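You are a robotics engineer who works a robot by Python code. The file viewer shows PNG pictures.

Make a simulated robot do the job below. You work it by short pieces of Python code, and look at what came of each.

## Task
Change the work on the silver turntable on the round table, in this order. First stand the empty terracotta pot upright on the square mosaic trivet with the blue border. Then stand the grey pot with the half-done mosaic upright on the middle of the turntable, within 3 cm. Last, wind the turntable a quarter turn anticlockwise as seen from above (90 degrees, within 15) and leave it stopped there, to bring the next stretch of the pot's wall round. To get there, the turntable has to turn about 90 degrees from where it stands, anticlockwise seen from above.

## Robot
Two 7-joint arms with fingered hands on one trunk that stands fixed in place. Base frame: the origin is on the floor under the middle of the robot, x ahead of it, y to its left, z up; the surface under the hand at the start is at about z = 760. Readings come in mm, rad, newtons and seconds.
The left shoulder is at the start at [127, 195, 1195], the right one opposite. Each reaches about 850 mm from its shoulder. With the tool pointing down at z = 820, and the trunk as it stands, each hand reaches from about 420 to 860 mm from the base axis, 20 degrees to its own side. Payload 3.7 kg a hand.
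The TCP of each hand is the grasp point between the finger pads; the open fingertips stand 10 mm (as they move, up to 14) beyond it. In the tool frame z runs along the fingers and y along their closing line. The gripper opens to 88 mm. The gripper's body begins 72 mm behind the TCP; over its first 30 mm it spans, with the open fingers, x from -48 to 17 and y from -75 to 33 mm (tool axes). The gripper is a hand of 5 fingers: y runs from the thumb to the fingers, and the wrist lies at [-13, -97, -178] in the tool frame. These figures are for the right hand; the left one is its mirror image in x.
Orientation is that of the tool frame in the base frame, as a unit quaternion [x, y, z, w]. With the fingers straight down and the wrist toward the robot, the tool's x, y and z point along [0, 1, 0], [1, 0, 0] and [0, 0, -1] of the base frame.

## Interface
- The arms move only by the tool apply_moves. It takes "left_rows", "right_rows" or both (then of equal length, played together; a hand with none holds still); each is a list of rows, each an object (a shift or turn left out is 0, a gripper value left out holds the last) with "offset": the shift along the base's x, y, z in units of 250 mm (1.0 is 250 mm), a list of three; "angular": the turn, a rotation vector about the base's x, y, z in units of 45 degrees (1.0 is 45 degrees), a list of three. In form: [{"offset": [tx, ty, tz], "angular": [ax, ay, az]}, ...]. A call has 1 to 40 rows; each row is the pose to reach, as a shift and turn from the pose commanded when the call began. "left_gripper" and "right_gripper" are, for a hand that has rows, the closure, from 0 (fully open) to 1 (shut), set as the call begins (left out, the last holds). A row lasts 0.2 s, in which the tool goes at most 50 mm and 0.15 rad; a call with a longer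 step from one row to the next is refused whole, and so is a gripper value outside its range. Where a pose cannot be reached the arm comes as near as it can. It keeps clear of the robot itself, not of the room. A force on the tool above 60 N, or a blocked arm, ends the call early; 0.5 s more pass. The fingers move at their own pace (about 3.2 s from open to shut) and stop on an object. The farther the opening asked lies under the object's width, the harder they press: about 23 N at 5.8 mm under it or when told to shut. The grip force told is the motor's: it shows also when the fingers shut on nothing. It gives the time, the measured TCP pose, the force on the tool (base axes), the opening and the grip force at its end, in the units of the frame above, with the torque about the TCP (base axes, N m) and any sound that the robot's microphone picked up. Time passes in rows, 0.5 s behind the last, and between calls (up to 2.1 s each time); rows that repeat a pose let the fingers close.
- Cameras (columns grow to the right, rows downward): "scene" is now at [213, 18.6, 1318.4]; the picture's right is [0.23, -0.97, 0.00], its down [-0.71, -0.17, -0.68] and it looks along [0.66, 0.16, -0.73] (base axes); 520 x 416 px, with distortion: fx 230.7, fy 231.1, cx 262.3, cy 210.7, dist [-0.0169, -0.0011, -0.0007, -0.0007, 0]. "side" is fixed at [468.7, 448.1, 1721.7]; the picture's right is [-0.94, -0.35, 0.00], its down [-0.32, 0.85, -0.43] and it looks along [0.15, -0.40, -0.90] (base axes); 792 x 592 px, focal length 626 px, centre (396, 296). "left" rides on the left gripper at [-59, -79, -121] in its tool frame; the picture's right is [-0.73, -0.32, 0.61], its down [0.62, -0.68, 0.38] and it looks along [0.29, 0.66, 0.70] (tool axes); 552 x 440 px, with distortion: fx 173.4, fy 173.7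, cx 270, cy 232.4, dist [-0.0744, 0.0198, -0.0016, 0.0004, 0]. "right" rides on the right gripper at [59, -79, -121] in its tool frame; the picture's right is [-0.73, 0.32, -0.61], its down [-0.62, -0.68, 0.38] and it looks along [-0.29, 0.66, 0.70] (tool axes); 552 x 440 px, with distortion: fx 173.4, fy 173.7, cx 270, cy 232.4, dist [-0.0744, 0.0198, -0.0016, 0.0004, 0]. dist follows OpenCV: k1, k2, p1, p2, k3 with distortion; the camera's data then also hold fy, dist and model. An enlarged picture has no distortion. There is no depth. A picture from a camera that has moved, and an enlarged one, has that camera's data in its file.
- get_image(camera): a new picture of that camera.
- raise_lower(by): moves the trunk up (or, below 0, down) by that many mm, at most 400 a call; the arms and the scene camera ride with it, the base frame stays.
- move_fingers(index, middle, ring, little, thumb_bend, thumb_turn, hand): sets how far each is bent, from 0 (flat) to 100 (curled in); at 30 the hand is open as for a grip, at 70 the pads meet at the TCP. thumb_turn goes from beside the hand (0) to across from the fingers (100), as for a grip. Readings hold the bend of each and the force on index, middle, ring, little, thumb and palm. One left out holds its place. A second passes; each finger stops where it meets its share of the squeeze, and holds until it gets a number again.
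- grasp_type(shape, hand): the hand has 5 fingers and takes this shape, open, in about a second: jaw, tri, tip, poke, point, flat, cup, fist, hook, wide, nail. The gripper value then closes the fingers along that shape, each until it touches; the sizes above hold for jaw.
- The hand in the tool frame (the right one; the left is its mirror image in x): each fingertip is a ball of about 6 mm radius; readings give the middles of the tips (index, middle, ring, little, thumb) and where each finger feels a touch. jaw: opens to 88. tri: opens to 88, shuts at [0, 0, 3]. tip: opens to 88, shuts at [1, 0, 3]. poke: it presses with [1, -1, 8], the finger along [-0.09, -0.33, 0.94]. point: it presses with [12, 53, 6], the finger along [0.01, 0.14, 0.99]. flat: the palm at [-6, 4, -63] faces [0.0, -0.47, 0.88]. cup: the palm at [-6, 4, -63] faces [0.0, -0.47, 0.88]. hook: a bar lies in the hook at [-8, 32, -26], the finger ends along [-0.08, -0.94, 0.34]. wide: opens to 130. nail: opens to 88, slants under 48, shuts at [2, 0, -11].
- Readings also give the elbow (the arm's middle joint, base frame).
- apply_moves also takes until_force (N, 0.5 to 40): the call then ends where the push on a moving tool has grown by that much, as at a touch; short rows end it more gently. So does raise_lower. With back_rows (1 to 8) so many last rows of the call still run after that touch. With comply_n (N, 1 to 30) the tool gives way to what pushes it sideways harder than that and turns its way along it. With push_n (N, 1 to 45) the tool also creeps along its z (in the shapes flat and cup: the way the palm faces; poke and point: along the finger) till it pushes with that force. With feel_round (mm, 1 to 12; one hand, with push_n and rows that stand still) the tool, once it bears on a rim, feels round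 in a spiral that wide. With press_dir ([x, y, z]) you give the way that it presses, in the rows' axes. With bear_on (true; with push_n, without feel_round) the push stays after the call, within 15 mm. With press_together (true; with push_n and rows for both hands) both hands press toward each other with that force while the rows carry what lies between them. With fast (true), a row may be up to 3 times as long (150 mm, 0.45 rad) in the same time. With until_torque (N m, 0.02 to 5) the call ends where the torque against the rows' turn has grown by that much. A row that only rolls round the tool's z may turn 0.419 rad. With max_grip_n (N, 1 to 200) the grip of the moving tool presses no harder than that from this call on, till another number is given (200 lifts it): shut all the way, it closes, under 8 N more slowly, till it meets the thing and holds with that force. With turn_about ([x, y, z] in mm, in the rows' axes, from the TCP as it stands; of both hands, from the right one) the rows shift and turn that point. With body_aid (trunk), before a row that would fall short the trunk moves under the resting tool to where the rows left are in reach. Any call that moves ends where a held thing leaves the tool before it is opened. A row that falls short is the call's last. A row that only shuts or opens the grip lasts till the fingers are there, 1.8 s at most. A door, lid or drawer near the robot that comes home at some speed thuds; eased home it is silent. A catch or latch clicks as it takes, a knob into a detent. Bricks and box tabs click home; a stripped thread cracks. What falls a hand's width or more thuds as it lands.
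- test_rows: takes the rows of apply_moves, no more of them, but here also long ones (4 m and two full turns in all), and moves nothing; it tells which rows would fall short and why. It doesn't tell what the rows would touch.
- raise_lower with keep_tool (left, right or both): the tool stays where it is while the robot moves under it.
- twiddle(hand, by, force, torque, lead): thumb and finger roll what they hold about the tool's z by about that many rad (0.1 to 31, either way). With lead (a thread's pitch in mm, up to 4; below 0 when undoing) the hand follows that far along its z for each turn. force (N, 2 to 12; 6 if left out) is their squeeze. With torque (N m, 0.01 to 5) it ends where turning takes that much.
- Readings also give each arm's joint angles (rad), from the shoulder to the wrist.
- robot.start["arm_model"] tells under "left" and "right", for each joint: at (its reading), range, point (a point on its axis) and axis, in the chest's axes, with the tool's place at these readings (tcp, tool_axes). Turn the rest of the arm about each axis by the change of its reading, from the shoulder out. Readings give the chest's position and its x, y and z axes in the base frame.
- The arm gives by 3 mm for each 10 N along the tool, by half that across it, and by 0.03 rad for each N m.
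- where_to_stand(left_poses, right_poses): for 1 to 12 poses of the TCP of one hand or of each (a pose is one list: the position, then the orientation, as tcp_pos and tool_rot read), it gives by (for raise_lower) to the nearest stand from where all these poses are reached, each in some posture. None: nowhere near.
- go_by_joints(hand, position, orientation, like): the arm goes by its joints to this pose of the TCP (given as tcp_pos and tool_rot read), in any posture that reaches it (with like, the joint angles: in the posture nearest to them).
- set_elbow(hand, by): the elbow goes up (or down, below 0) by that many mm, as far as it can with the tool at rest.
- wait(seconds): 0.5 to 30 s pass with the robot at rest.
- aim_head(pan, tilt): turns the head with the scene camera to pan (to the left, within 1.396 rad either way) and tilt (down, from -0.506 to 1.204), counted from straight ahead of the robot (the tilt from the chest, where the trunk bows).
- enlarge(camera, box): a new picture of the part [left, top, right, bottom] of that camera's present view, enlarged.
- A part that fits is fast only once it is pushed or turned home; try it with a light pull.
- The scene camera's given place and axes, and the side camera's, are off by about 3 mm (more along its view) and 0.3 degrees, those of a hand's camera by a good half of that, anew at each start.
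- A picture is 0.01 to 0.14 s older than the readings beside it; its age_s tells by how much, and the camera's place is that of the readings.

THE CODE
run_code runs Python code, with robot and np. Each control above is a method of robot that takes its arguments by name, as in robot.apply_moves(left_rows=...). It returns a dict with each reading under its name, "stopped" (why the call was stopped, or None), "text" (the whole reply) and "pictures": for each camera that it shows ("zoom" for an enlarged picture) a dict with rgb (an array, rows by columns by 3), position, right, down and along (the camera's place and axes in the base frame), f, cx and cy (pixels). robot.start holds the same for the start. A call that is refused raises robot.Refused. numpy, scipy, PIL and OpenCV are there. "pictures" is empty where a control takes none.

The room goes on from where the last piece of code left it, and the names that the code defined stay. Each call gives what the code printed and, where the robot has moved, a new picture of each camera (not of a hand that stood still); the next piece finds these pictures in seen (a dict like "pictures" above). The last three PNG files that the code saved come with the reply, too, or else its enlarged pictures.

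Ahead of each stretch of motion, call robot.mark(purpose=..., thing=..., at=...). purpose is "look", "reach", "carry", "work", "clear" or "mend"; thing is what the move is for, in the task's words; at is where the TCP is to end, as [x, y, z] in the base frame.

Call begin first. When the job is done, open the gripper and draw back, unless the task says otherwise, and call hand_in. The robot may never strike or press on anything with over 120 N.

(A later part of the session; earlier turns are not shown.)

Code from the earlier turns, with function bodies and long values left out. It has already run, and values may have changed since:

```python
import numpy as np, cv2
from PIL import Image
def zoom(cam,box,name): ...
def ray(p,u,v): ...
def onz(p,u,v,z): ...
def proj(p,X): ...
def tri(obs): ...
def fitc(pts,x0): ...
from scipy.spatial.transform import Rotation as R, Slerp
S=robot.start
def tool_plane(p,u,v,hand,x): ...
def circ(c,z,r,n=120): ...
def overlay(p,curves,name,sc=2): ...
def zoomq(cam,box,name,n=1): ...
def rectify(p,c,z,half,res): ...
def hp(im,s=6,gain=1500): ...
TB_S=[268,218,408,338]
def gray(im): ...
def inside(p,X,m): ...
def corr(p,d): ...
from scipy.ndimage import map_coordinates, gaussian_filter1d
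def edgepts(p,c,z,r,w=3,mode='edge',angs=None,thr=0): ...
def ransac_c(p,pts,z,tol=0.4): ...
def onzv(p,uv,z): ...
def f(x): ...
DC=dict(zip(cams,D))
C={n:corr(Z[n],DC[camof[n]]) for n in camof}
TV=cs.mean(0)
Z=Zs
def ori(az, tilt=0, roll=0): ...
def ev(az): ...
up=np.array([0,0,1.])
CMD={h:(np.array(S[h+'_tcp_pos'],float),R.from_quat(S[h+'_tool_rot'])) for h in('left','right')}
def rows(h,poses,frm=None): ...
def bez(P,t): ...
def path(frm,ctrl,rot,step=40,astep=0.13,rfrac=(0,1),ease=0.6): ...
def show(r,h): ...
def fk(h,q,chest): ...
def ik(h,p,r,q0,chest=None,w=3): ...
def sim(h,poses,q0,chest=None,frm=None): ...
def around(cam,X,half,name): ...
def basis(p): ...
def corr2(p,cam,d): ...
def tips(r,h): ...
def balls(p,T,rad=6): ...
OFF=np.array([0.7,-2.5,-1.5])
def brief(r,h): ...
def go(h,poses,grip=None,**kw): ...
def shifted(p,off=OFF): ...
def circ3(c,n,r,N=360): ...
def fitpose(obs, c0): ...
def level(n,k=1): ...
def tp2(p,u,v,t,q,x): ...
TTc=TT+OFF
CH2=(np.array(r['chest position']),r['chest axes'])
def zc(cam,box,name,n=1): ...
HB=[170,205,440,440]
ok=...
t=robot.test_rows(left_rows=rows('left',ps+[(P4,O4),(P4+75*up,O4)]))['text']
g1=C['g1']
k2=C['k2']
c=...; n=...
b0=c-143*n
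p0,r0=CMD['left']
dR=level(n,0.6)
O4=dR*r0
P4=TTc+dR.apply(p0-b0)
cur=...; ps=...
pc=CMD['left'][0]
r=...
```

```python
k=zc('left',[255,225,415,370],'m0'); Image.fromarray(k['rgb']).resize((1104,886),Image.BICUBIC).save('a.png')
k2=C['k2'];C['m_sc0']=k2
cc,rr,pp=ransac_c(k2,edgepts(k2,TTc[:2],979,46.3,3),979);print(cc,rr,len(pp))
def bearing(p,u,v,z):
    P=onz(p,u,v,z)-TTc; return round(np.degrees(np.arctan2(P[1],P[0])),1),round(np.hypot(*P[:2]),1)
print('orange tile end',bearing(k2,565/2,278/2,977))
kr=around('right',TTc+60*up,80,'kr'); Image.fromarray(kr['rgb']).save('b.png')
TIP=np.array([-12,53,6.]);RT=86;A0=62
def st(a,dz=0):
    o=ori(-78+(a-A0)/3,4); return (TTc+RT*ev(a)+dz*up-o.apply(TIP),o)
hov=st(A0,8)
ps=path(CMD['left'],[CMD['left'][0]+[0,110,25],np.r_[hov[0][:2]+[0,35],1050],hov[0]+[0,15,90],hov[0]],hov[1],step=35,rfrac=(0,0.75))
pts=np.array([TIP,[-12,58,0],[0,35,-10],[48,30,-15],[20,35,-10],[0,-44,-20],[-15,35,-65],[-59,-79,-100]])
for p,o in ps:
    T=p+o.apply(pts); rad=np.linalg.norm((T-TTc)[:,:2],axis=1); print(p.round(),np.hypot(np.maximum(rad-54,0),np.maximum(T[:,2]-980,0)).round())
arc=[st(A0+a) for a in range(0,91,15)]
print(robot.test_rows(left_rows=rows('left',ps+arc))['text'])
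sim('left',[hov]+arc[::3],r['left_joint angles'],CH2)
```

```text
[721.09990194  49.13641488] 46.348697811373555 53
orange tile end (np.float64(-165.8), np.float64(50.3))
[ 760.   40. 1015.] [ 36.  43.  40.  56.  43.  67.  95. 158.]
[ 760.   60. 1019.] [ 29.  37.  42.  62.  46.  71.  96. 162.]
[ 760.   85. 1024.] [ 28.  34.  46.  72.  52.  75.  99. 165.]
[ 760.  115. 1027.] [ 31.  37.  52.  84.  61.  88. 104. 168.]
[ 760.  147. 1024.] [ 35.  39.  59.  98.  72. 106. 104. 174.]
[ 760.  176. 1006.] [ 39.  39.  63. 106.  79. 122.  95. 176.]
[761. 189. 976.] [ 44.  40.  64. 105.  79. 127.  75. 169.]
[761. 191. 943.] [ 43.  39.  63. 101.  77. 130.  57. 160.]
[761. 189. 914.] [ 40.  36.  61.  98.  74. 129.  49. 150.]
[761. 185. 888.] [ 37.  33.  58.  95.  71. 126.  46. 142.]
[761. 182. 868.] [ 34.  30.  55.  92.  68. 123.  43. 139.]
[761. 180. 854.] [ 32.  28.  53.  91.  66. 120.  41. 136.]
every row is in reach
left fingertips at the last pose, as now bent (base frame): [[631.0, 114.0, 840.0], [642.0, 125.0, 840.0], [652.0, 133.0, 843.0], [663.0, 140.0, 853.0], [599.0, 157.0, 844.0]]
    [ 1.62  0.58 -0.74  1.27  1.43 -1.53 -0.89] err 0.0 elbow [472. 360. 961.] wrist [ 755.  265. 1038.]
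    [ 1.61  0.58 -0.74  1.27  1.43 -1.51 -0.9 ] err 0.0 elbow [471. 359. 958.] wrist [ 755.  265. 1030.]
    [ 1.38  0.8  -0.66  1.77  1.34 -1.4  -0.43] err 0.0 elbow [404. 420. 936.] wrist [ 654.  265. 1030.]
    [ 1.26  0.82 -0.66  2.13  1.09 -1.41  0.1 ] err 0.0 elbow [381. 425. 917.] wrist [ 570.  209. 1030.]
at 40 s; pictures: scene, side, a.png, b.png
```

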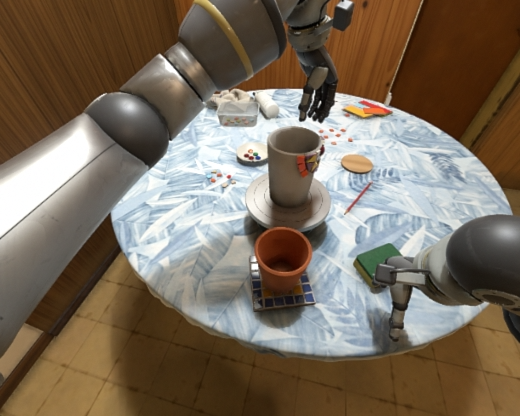

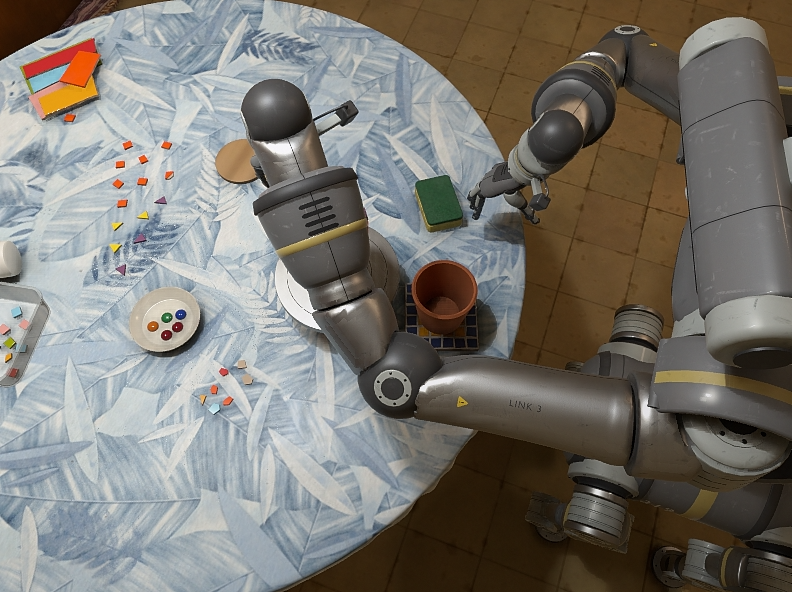

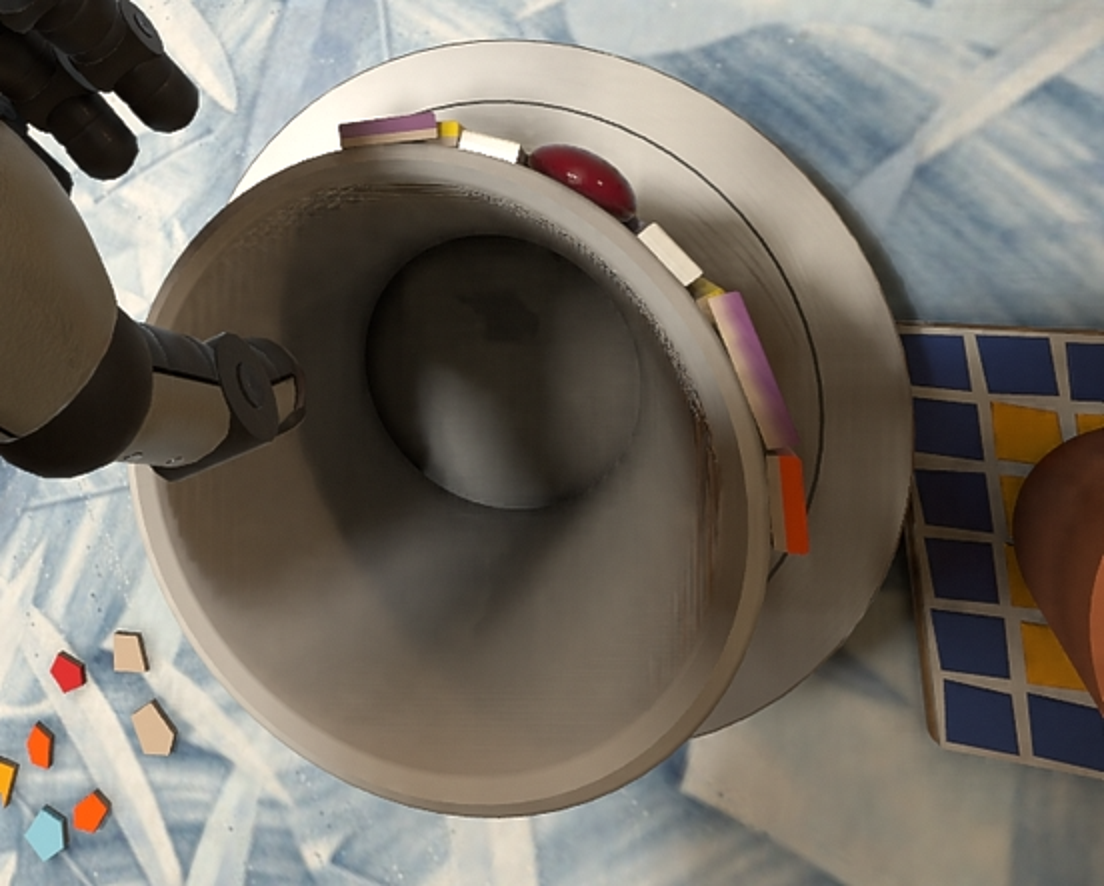

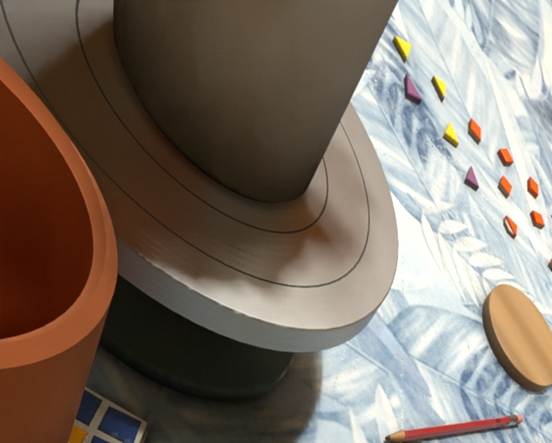

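```python
print('m0',[bearing(C['m0'],u/2,v/2,977) for u,v in [(341,140),(785,553)]])
robot.mark(purpose='reach',thing='silver turntable',at=st(A0)[0].tolist())
r=robot.grasp_type(shape='point',hand='left');brief(r,'left');print(tips(r,'left').round())
assert np.linalg.norm(np.array(r['left_tcp_pos'])-CMD['left'][0])<4
r=go('left',ps);print(tips(r,'left').round(1))
p=zc('side',[255,180,425,345],'m_s0'); Image.fromarray(p['rgb']).save('a.png')
p=zoomq('side',TB_S,'tt_s3',10)
Image.fromarray(np.hstack([hp(rectify(Z[k],(716.5,52),838,110,0.25),gain=4000) for k in('tt_s2','tt_s3')])).save('b.png')
overlay(zc('scene',[225,115,355,240],'k2'),cur[:2],'o2.png')
```

```text
m0 [(np.float64(-57.7), np.float64(55.5)), (np.float64(-167.7), np.float64(53.6))]
t: 42.0
left_tcp_pos: [759.6, 25.9, 1010.3]
left_tool_rot: [0.877, 0.451, -0.106, -0.13]
left_contact_force: [-0.4, -0.5, -0.3]
left_wrist_torque: [0.02, -0.03, -0.02]
left_grip_width: 0.0
left_finger_force: 0.1
left_shape: point
left_bend: [27.0, 96.0, 97.0, 96.0, 0.0, 32.0]
left_finger forces: [0.1, 0.1, 0.0, 0.1, 0.0, 0.1]
left_fingertips: [[-11.9, 56.2, -1.1], [7.7, -7.9, -43.6], [20.9, -8.4, -49.2], [31.2, -8.2, -52.5], [-21.4, 31.0, -20.9]]
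left_joint angles: [2.019, 0.216, -0.888, 1.194, 1.157, -1.784, 0.218]
left_elbow: [540.1, 245.4, 1063.0]
chest position: [195.6, -0.6, 1099.1]
[[ 796.  -15.  994.]
 [ 771.   31. 1053.]
 [ 780.   41. 1058.]
 [ 787.   49. 1060.]
 [ 777.  -12. 1021.]]
stopped: None
t: 44.9
left_tcp_pos: [761.3, 178.1, 852.7]
left_tool_rot: [0.994, 0.104, -0.002, -0.034]
left_contact_force: [0.5, 0.3, -0.2]
left_wrist_torque: [-0.02, 0.0, 0.03]
left_grip_width: 0.0
left_finger_force: 0.0
left_shape: point
left_bend: [28.0, 100.0, 100.0, 100.0, 98.0, 87.0]
left_finger forces: [0.1, 0.0, 0.0, 0.0, 0.0, 0.0]
left_fingertips: [[-11.0, 53.3, 0.0], [7.3, -6.5, -49.4], [21.1, -8.5, -52.3], [31.9, -8.5, -56.2], [-14.7, 26.2, -23.2]]
left_joint angles: [1.613, 0.572, -0.716, 1.286, 1.412, -1.538, -0.887]
left_elbow: [470.6, 358.7, 954.8]
left joints allow a turn about the tool's z of: [1.047, -4.014]
chest position: [197.0, 0.0, 1097.5]
[[761.6 123.8 849. ]
 [767.6 182.6 902.5]
 [780.8 187.2 905.5]
 [791.4 189.2 909.4]
 [752.6 147.9 874. ]]
at 45 s; pictures: scene, left, side, a.png, b.png, o2.png
```

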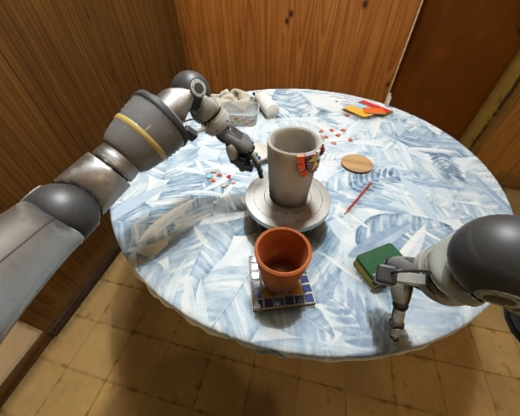

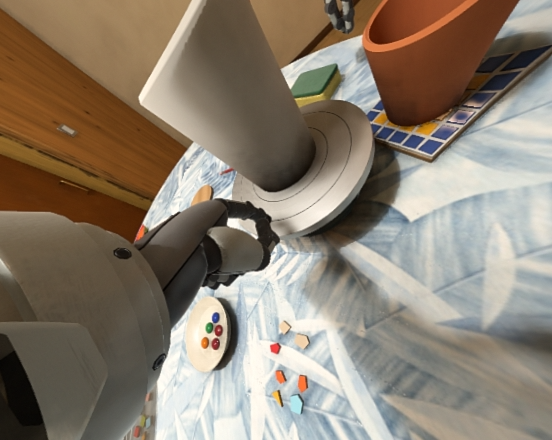

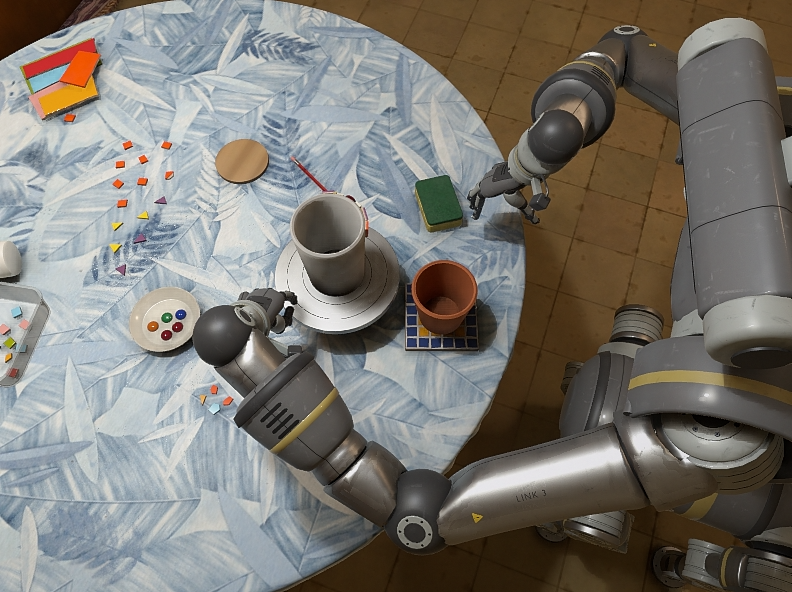

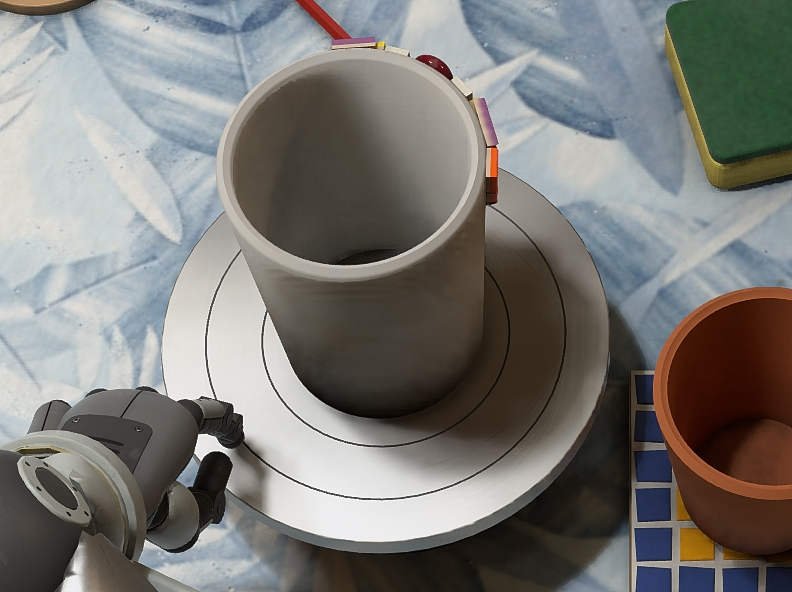

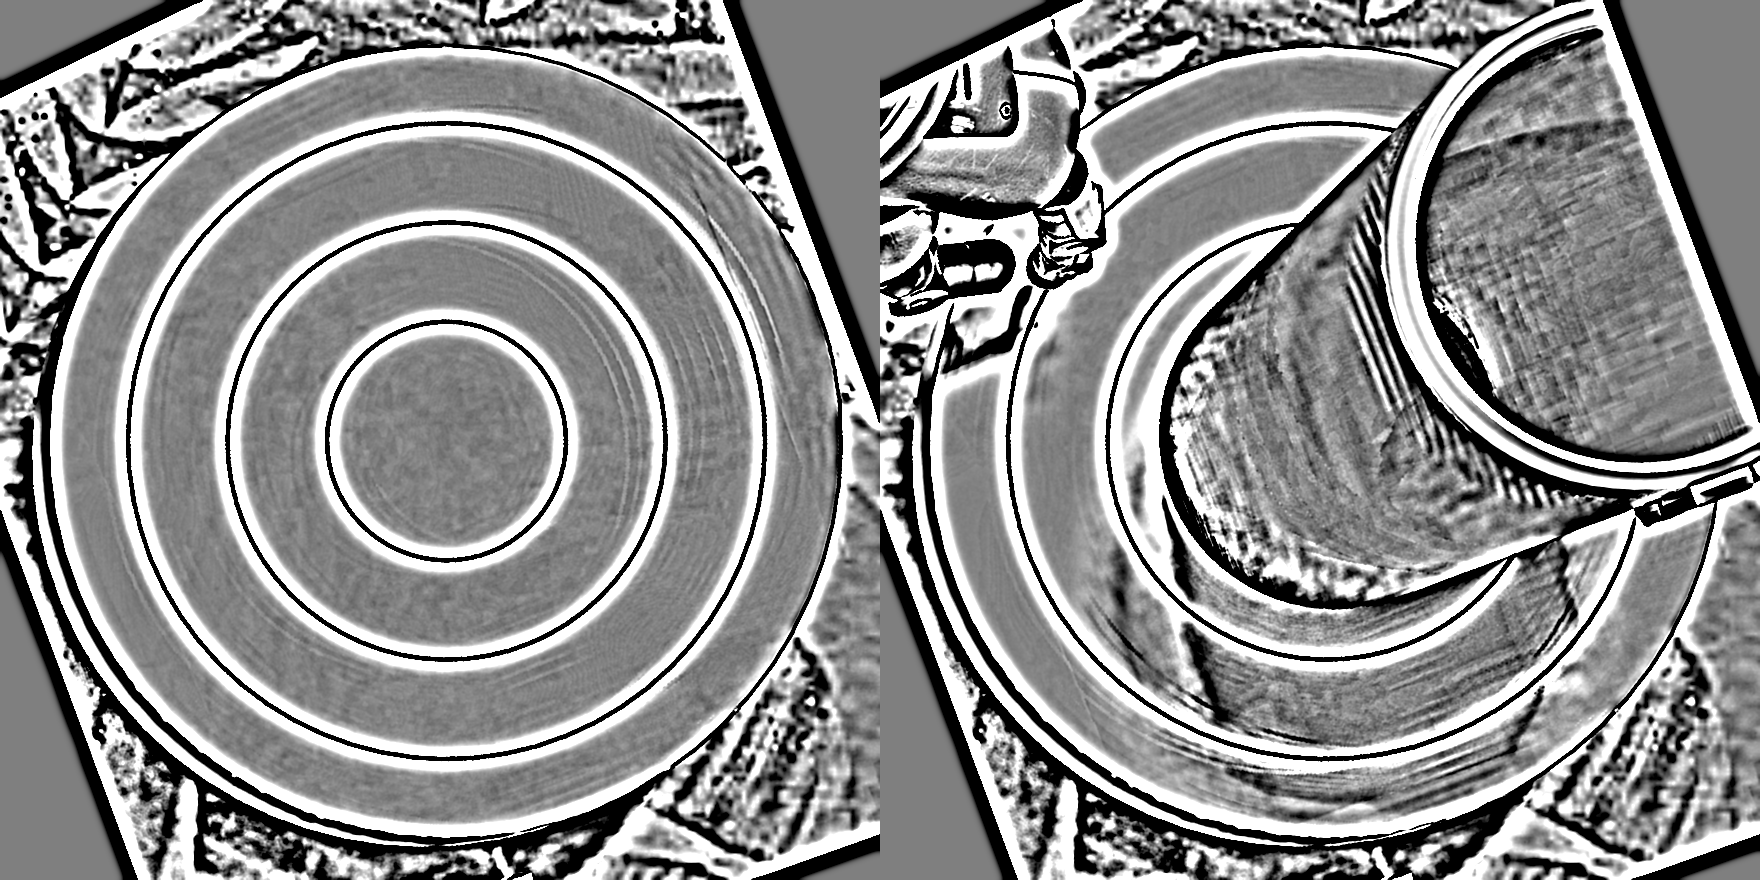

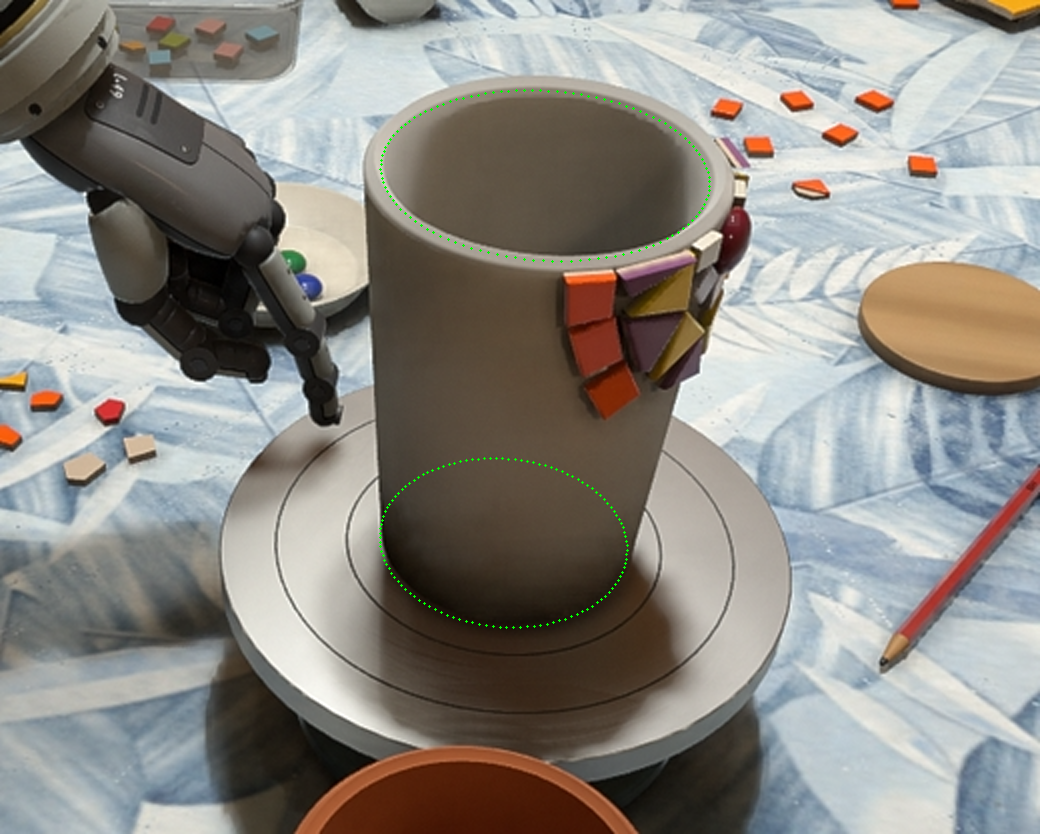

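```python
def polar(name,cam='side',r0=56,r1=97):
    p=shifted(corr2(Z[name],cam,DC[cam]))
    cc,rr,_=ransac_c(p,edgepts(p,TTc[:2],TTc[2],79.5,4,'line',thr=0.1),TTc[2])
    A,Rr=np.meshgrid(np.radians(np.arange(0,360,0.25)),np.arange(r0,r1,0.25))
    uv=proj(p,np.c_[cc[0]+(Rr*np.cos(A)).ravel(),cc[1]+(Rr*np.sin(A)).ravel(),np.full(A.size,TTc[2])]).astype(np.float32)-.5
    g=np.log(np.clip(cv2.remap(p['avg'],uv[:,0].reshape(A.shape),uv[:,1].reshape(A.shape),cv2.INTER_CUBIC).mean(2),5,255))
    h=cv2.GaussianBlur(g,(0,0),1.0)-cv2.GaussianBlur(g,(0,0),3.5); h=h-gaussian_filter1d(h,12,axis=1,mode='wrap')
    e=np.sqrt(cv2.GaussianBlur(h*h,(0,0),5)); m=(abs(Rr-79.4)>3)&(Rr>58)&(e<0.008)
    return h/(e+3e-4)*m
def turn(a,b,cam='side'):
    A,B=polar(a,cam),polar(b,cam); x=np.fft.irfft((np.conj(np.fft.rfft(A,axis=1))*np.fft.rfft(B,axis=1)).sum(0)); x/=x.std()
    i=x.argmax(); return ((i*0.25+180)%360-180, round(float(x[i]),1))
for a,b in [('tt_s0','tt_s2'),('tt_s2','tt_s3'),('tt_s0','tt_s3')]: print(a,b,turn(a,b))
print([bearing(C['m_s0'],u,v,977) for u,v in [(332,45),(491,177)]])
```

```text
tt_s0 tt_s2 (np.float64(5.0), 11.7)
tt_s2 tt_s3 (np.float64(-0.25), 15.4)
tt_s0 tt_s3 (np.float64(4.5), 8.3)
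[(np.float64(-58.3), np.float64(57.2)), (np.float64(-165.1), np.float64(53.3))]
at 45 s; pictures: none, as the robot has not moved
```

```python
Ps=[polar(k) for k in('tt_s0','tt_s1','tt_s2','tt_s3')]
Image.fromarray(np.clip(128+50*np.vstack(Ps),0,255).astype(np.uint8)).save('a.png')
for i,j in((0,1),(0,2),(0,3),(2,3)):
    x=np.fft.irfft((np.conj(np.fft.rfft(Ps[i],axis=1))*np.fft.rfft(Ps[j],axis=1)).sum(0)); x/=x.std()
    print(i,j,[round(float(x[k*4]),1) for k in range(-8,12)])
Image.fromarray(np.vstack([cv2.resize(Z[k]['rgb'][380:590,380:720],None,fx=2.5,fy=2.5,interpolation=cv2.INTER_CUBIC) for k in('tt_s0','tt_s2','tt_s3')])).save('b.png')
```

```text
0 1 [-0.5, -1.5, -1.5, -1.3, -1.2, -1.3, -0.4, 2.6, 9.4, 1.9, -2.6, -5.1, -1.1, 11.5, -1.5, -5.2, -3.2, -1.1, -0.2, 0.1]
0 2 [-1.1, -1.4, -1.3, -1.4, -1.5, -1.0, -0.1, 2.6, 8.6, 1.9, -2.4, -4.9, -1.1, 11.7, -1.9, -5.4, -3.6, -0.8, -0.0, 0.1]
0 3 [-0.9, -1.4, -2.7, -1.6, -0.9, -0.6, 0.6, 2.9, 8.3, 1.6, -0.8, -3.5, 3.7, 5.3, -5.2, -4.7, -1.8, -0.1, -1.1, -1.2]
2 3 [-0.6, -1.4, -1.9, -2.3, -2.0, -2.5, -2.6, 7.2, 14.0, -0.1, -2.1, -1.0, -1.2, -1.6, -1.9, -1.0, -0.4, -0.2, -0.3, -0.6]
at 45 s; pictures: a.png, b.png
```

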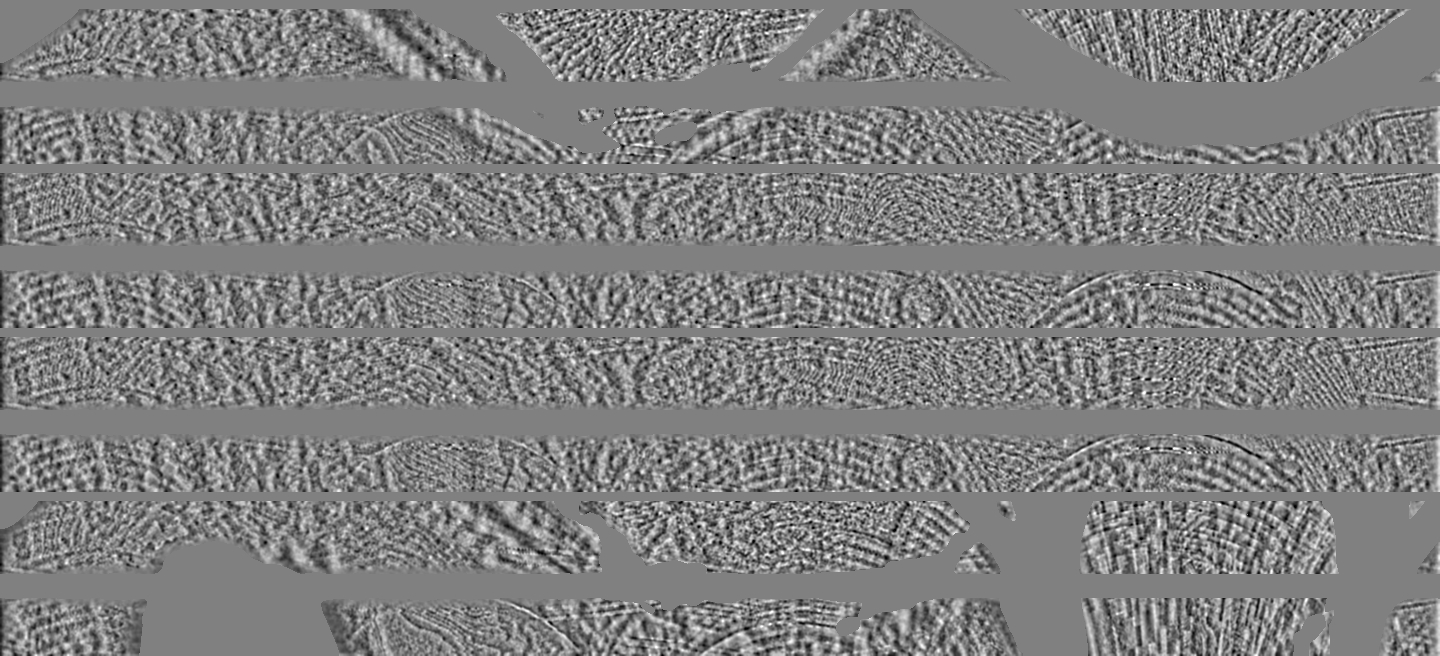

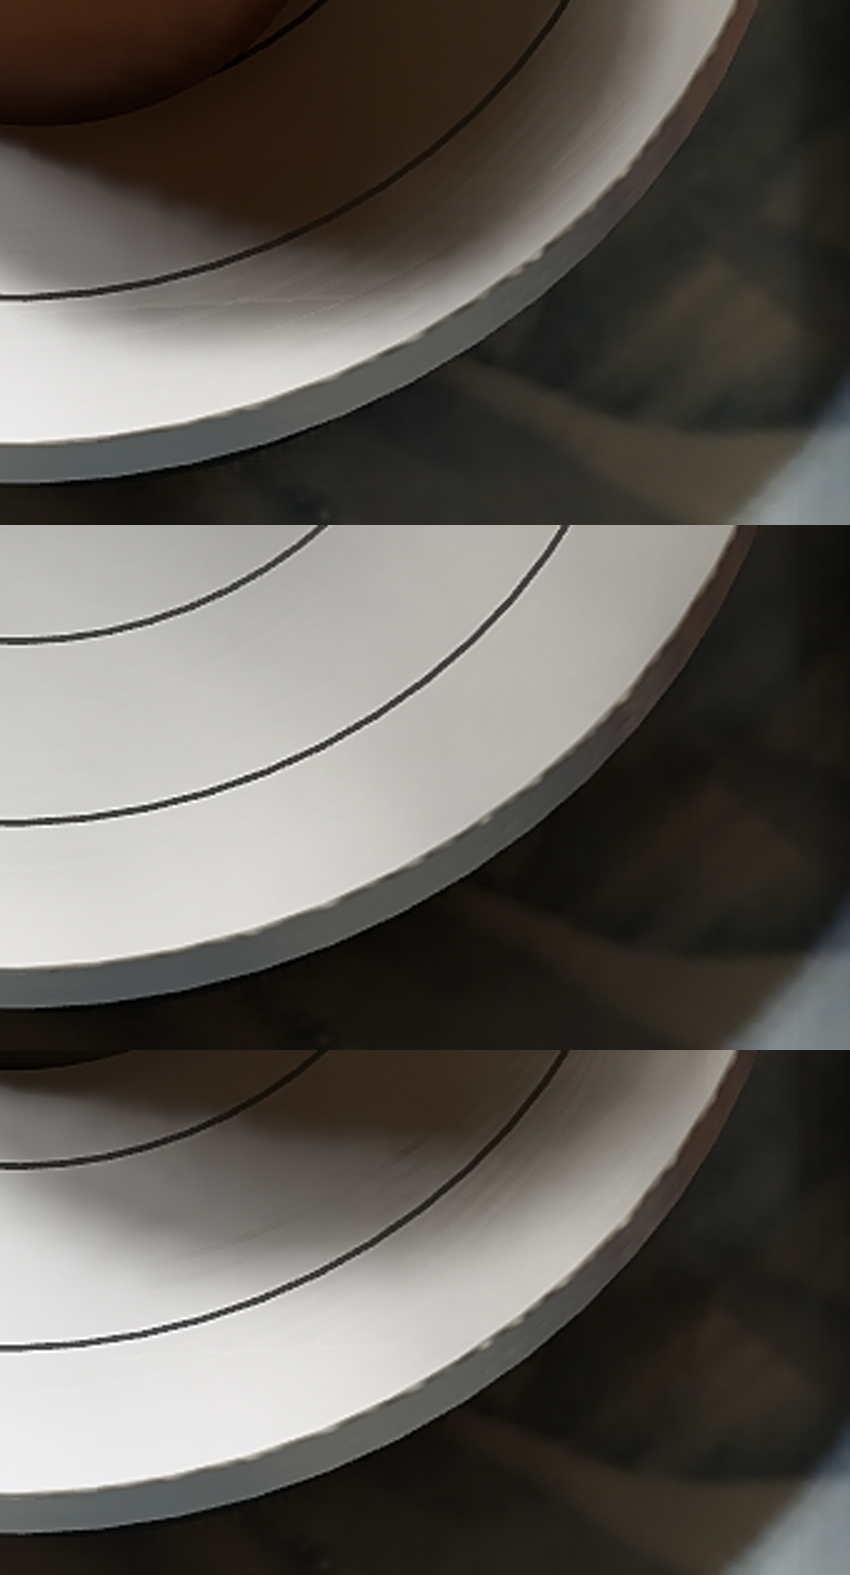

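```python
robot.mark(purpose='reach',thing='silver turntable',at=st(A0)[0].tolist())
r=go('left',path(CMD['left'],[st(A0,-4)[0]],hov[1],step=2.5,ease=0),until_force=3)
print(tips(r,'left')[0])
assert r['stopped']
dz=r['left_tcp_pos'][2]-st(A0)[0][2]; print('dz',dz)
CMD['left']=st(A0,dz)
N=20;u=np.arange(1,N+1)/N;aa=A0+87*(3*u*u-2*u**3)
ps=[st(A0,dz)]*2+[st(a,dz) for a in aa]+[st(aa[-1],dz)]
robot.mark(purpose='work',thing='silver turntable',at=ps[-1][0].tolist())
r=go('left',ps,push_n=5)
T=tips(r,'left')[0]-TTc;print(T,np.degrees(np.arctan2(T[1],T[0])),np.hypot(*T[:2]))
p=zc('side',[255,180,425,345],'m_s1'); Image.fromarray(p['rgb']).save('a.png')
overlay(zc('scene',[225,115,355,240],'k2'),cur[:2],'o2.png')
```

```text
stopped: stopped in row 5 (left hand): the force on the tool changed by as much as was asked; the commanded pose now lies on the row's line, as far along as the tool got
t: 46.6
left_tcp_pos: [759.7, 178.4, 843.7]
left_tool_rot: [0.994, 0.105, -0.001, -0.034]
left_contact_force: [-0.1, 0.3, 1.6]
left_wrist_torque: [-0.06, 0.02, 0.03]
left_grip_width: 0.0
left_finger_force: 0.0
left_shape: point
left_bend: [29.0, 100.0, 100.0, 100.0, 98.0, 87.0]
left_finger forces: [1.1, 0.1, 0.0, 0.0, 0.0, 0.0]
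left_fingertips: [[-11.0, 53.3, 0.0], [7.3, -6.5, -49.4], [21.1, -8.5, -52.3], [31.9, -8.5, -56.2], [-14.7, 26.2, -23.2]]
left_touch: [[-11.5, 52.2, 4.4], -, -, -, -]
left_joint angles: [1.597, 0.571, -0.714, 1.278, 1.407, -1.524, -0.899]
left_elbow: [469.7, 357.0, 951.3]
left joints allow a turn about the tool's z of: [1.222, -2.269]
chest position: [197.0, 0.0, 1097.5]
stopped in row 5 (left hand): the force on the tool changed by as much as was asked; the commanded pose now lies on the row's line, as far along as the tool got
[760.06231262 124.1018242  840.0302814 ]
dz -1.9824774099975002
stopped: None
t: 51.5
left_tcp_pos: [621.0, 139.9, 842.2]
left_tool_rot: [0.937, 0.348, -0.008, -0.026]
left_contact_force: [0.9, -0.9, 6.4]
left_wrist_torque: [-0.28, -0.19, 0.04]
left_grip_width: 0.0
left_finger_force: 0.1
left_shape: point
left_bend: [29.0, 100.0, 100.0, 100.0, 98.0, 87.0]
left_finger forces: [5.8, 0.0, 0.0, 0.0, 0.0, 0.0]
left_fingertips: [[-11.0, 53.3, 0.0], [7.3, -6.5, -49.4], [21.1, -8.5, -52.3], [31.9, -8.5, -56.2], [-14.7, 26.2, -23.2]]
left_touch: [[-13.4, 56.8, 3.8], -, -, -, -]
left_joint angles: [1.25, 0.813, -0.639, 2.117, 1.096, -1.407, 0.061]
left_elbow: [381.3, 424.4, 912.3]
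left joints allow a turn about the tool's z of: [3.316, -2.443]
chest position: [196.7, -0.1, 1097.6]
[-72.08977949  42.30458546   3.27154478] 149.59422781250584 83.58596926199967
at 51 s; pictures: scene, left, side, a.png, o2.png
```

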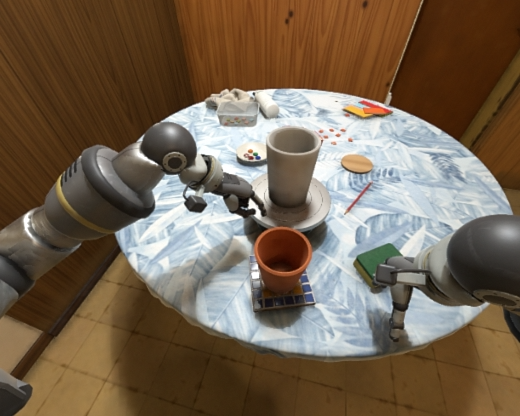

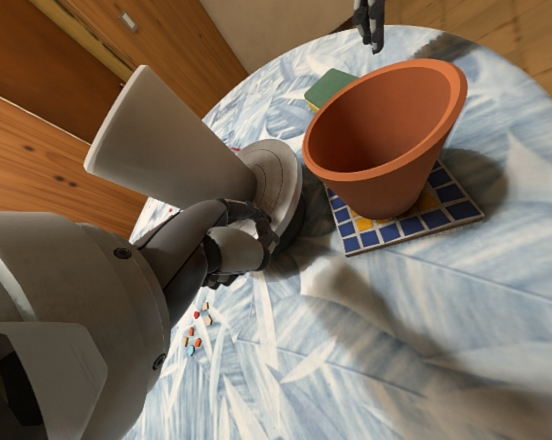

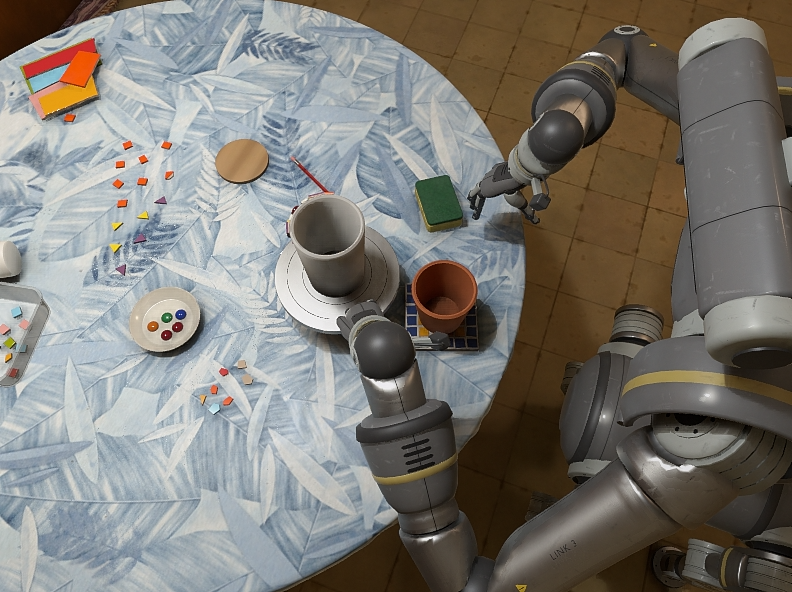

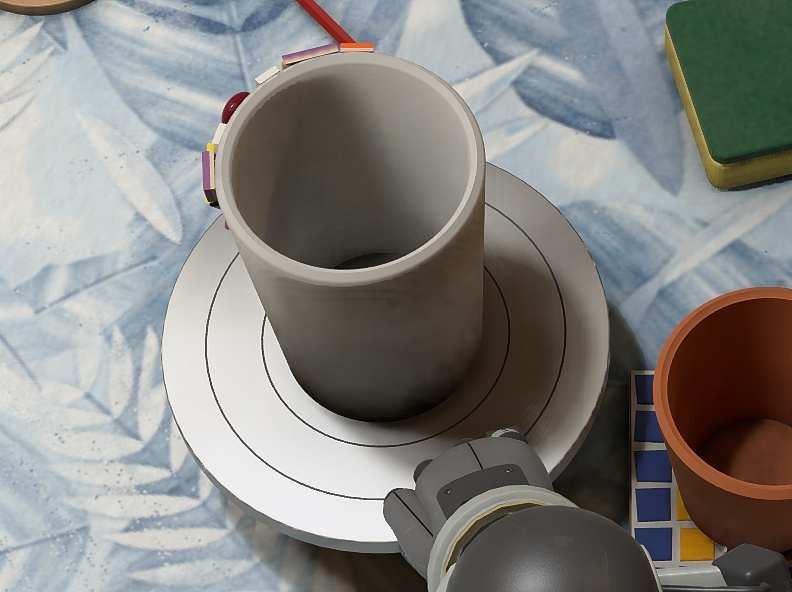

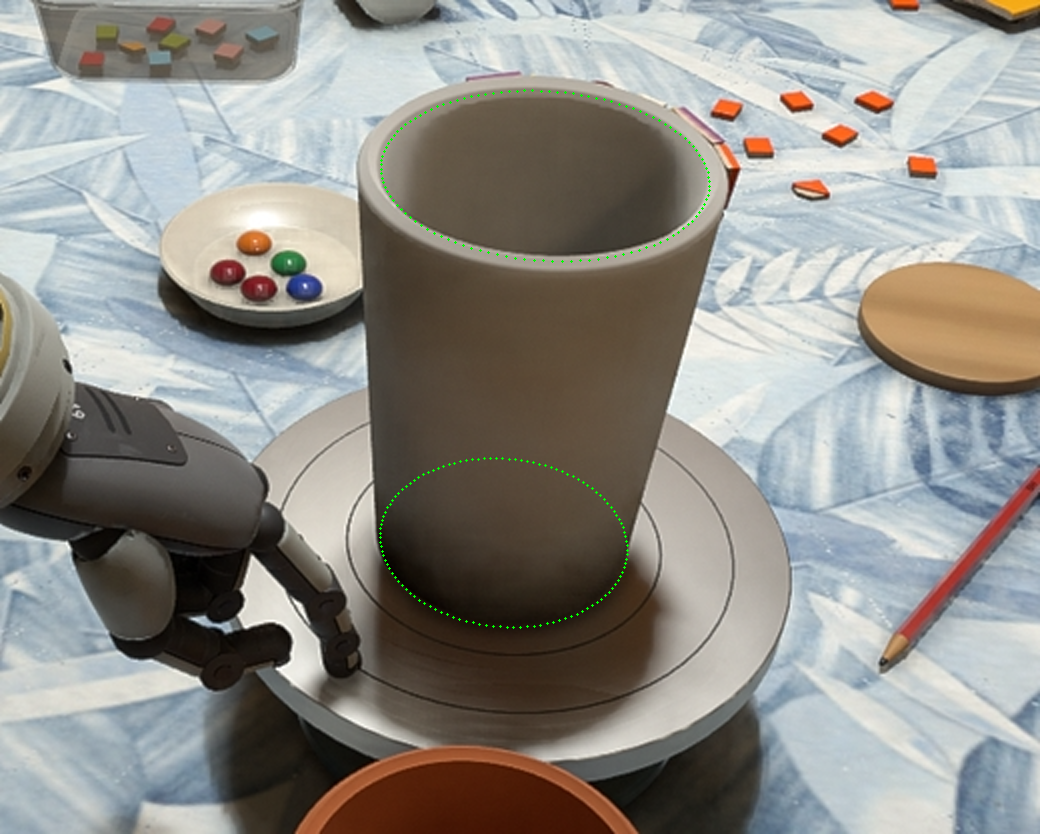

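```python
b1=[bearing(C['m_s1'],u,v,977) for u,v in [(209,191),(374,47)]];print(b1)
d=[b1[0][0]+58.3,b1[1][0]+165.1];print('turn',d)
assert 80<np.mean(d)<97
pc,oc=CMD['left']
end=np.array([560,270,940.])
ps=[(pc+k*up,oc) for k in (1.5,4,10)]
ps+=path(ps[-1],[pc+60*up,end],ori(-25,0),step=35,ease=0.7)
t=robot.test_rows(left_rows=rows('left',ps))['text'];print(t);assert t.startswith('every')
robot.mark(purpose='clear',thing='silver turntable',at=end.tolist())
r=go('left',ps)
r=robot.grasp_type(shape='jaw',hand='left');print(r['text'])
p=zc('side',[255,180,425,345],'m_s2'); Image.fromarray(p['rgb']).save('a.png')
zoomq('side',TB_S,'tt_s4',10)
for a in ('tt_s0','tt_s2'):
    A,B=polar(a),polar('tt_s4'); x=np.fft.irfft((np.conj(np.fft.rfft(A,axis=1))*np.fft.rfft(B,axis=1)).sum(0)); x/=x.std(); i=40+x[40:-40].argmax(); print(a,i/4,x[i])
cc,rr,pp=ransac_c(p,edgepts(p,TTc[:2],979,46.3,3),979);print('grey',cc-TTc[:2],rr)
p=zc('scene',[215,110,365,320],'f1'); TVc=TV+OFF
cc,rr,pp=ransac_c(p,edgepts(p,TVc[:2],871,43.6,4),871);print('terra',cc-TVc[:2],rr)
Image.fromarray(p['rgb']).save('b.png')
now=robot.get_image(camera='side')['pictures']['side']['rgb']
Image.fromarray(np.hstack([S['pictures']['side']['rgb'],now])).save('c.png')
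```

```text
[(np.float64(31.8), np.float64(56.2)), (np.float64(-75.3), np.float64(55.3))]
turn [np.float64(90.1), np.float64(89.8)]
every row is in reach
left fingertips at the last pose, as now bent (base frame): [[603.0, 235.0, 937.0], [558.0, 278.0, 986.0], [562.0, 291.0, 990.0], [566.0, 300.0, 993.0], [577.0, 244.0, 960.0]]
stopped: None
t: 54.0
left_tcp_pos: [558.5, 267.7, 937.9]
left_tool_rot: [0.844, 0.536, 0.0, -0.002]
left_contact_force: [-0.3, 0.1, 0.0]
left_wrist_torque: [0.0, -0.01, 0.03]
left_grip_width: 0.0
left_finger_force: 0.1
left_shape: point
left_bend: [29.0, 100.0, 100.0, 100.0, 98.0, 87.0]
left_finger forces: [0.0, 0.0, 0.1, 0.1, 0.0, 0.0]
left_fingertips: [[-11.0, 53.3, 0.0], [7.3, -6.5, -49.4], [21.1, -8.5, -52.3], [31.9, -8.5, -56.2], [-14.7, 26.2, -23.2]]
left_joint angles: [0.84, 1.407, -0.066, 2.384, 1.342, -1.223, 0.419]
left_elbow: [255.8, 521.7, 1041.3]
left joints allow a turn about the tool's z of: [3.491, -1.047]
chest position: [197.2, 0.1, 1097.4]
t: 54.9
left_tcp_pos: [558.3, 267.7, 938.1]
left_tool_rot: [0.844, 0.536, 0.0, -0.002]
left_contact_force: [0.0, 0.0, -0.1]
left_wrist_torque: [0.0, -0.03, -0.02]
left_grip_width: 78.9
left_finger_force: 0.1
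left_shape: jaw
left_bend: [32.0, 37.0, 36.0, 43.0, 34.0, 97.0]
left_finger forces: [0.0, 0.0, 0.0, 0.0, 0.0, 0.0]
left_fingertips: [[-4.1, 47.4, 2.7], [9.1, 41.9, 4.4], [22.9, 42.9, 2.1], [35.8, 38.6, -11.5], [-1.2, -45.3, 3.4]]
left_joint angles: [0.841, 1.407, -0.068, 2.384, 1.342, -1.225, 0.417]
left_elbow: [255.8, 521.7, 1041.3]
right_tcp_pos: [498.1, -138.1, 846.4]
right_tool_rot: [0.699, 0.698, -0.111, -0.113]
right_contact_force: [0.0, 1.1, 0.6]
right_wrist_torque: [0.0, -0.03, 0.04]
right_grip_width: 87.7
right_finger_force: 0.1
right_shape: jaw
right_bend: [30.0, 30.0, 30.0, 30.0, 30.0, 97.0]
right_finger forces: [0.1, 0.1, 0.0, 0.0, 0.0, 0.0]
right_fingertips: [[6.1, 49.4, 1.5], [-9.2, 50.0, 2.6], [-23.4, 50.1, 0.1], [-35.8, 48.0, -15.2], [0.0, -50.3, 1.1]]
right_joint angles: [1.445, 0.888, -0.981, 2.515, -2.171, 1.85, -1.794]
right_elbow: [394.3, -434.8, 949.4]
trunk travel left (down, up): [-114.0, 301.0]
chest position: [197.1, 0.0, 1097.5]
chest axes: [[0.8319, 0.0, -0.5549], [0.0, 1.0, 0.0], [0.5549, 0.0, 0.8319]]
head pan, tilt: [0.236, 0.82]
tt_s0 95.0 7.288297
tt_s2 90.0 11.589314
grey [1.08105034 0.72259173] 46.442487408050944
terra [1.52840382 0.71042909] 43.645199748230404
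at 58 s; pictures: scene, left, side, a.png, b.png, c.png
```

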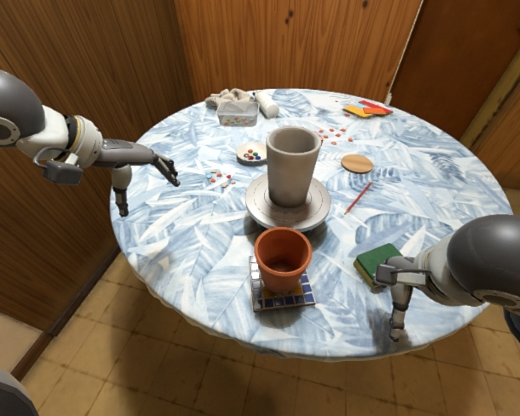

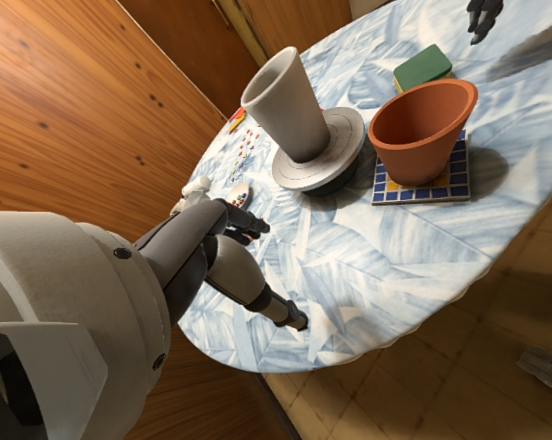

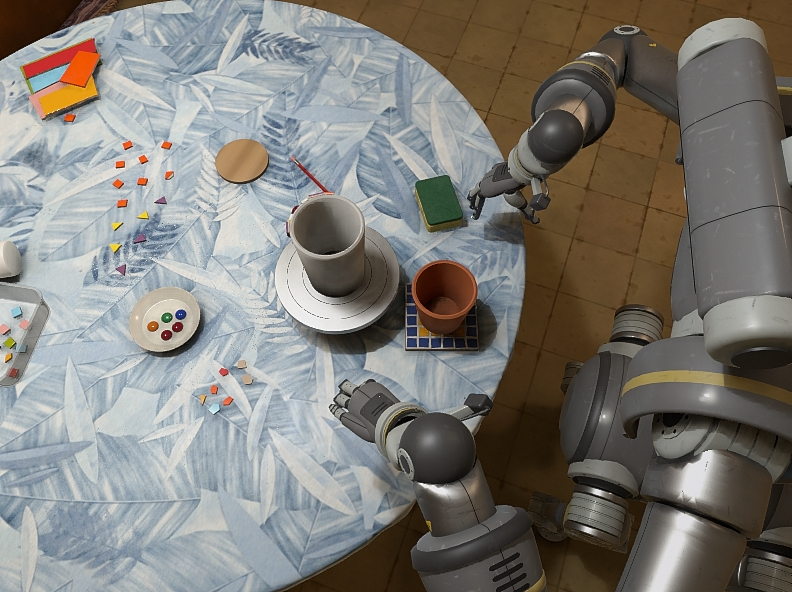

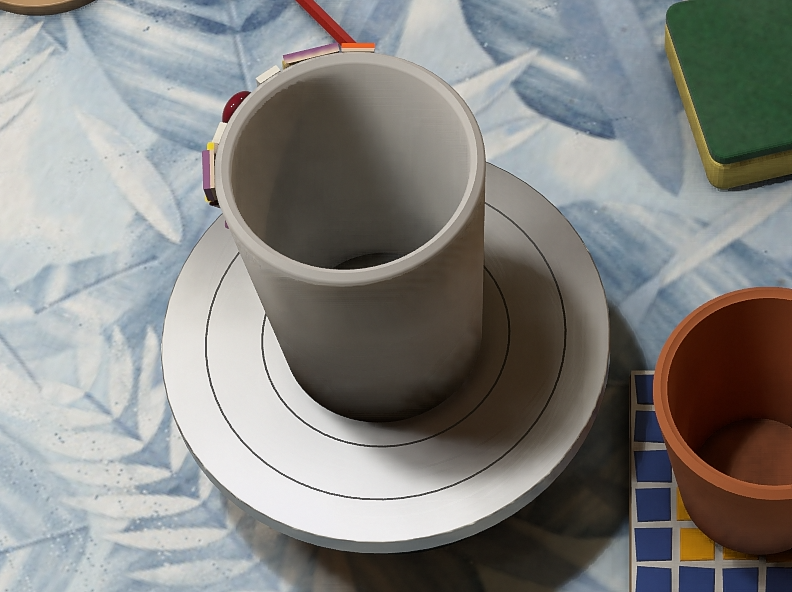

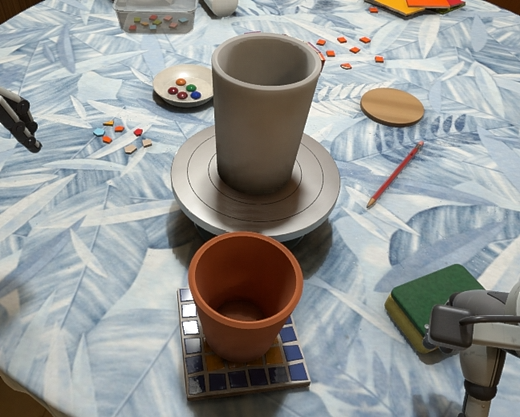

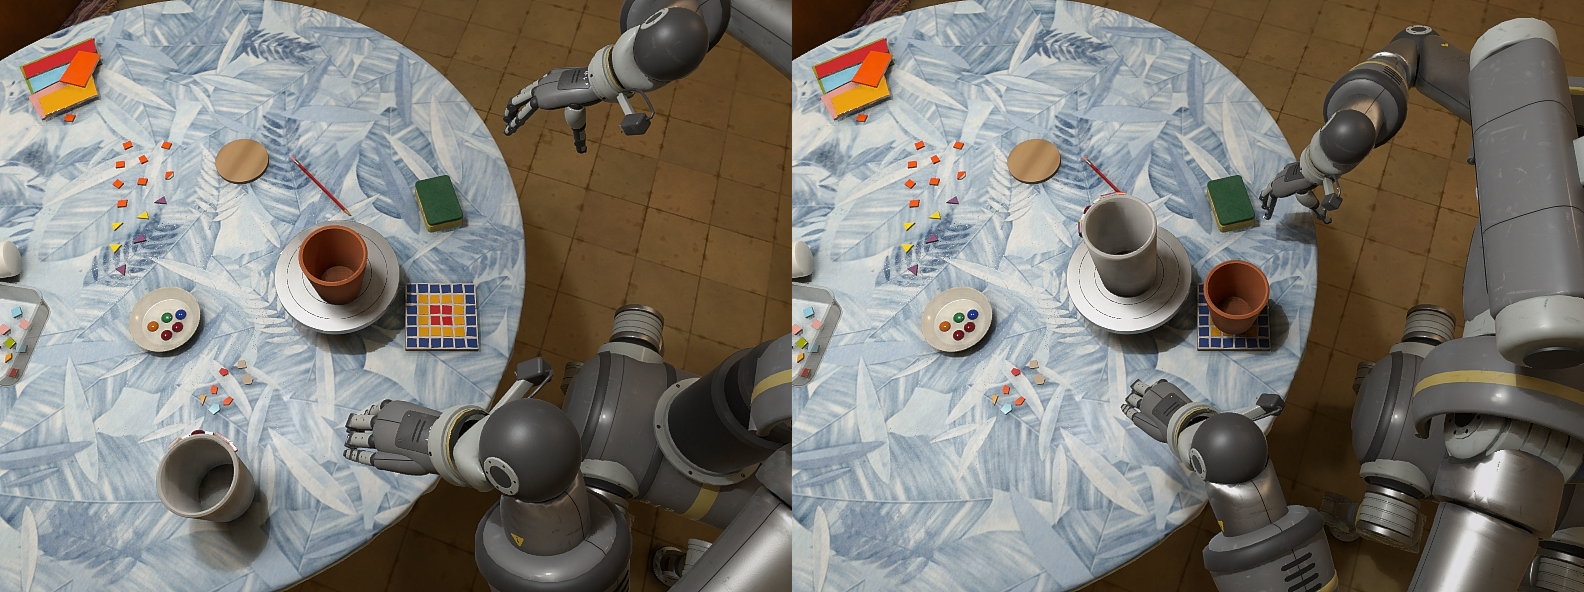

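Request:
hand_in()

```text
Handed in.
```

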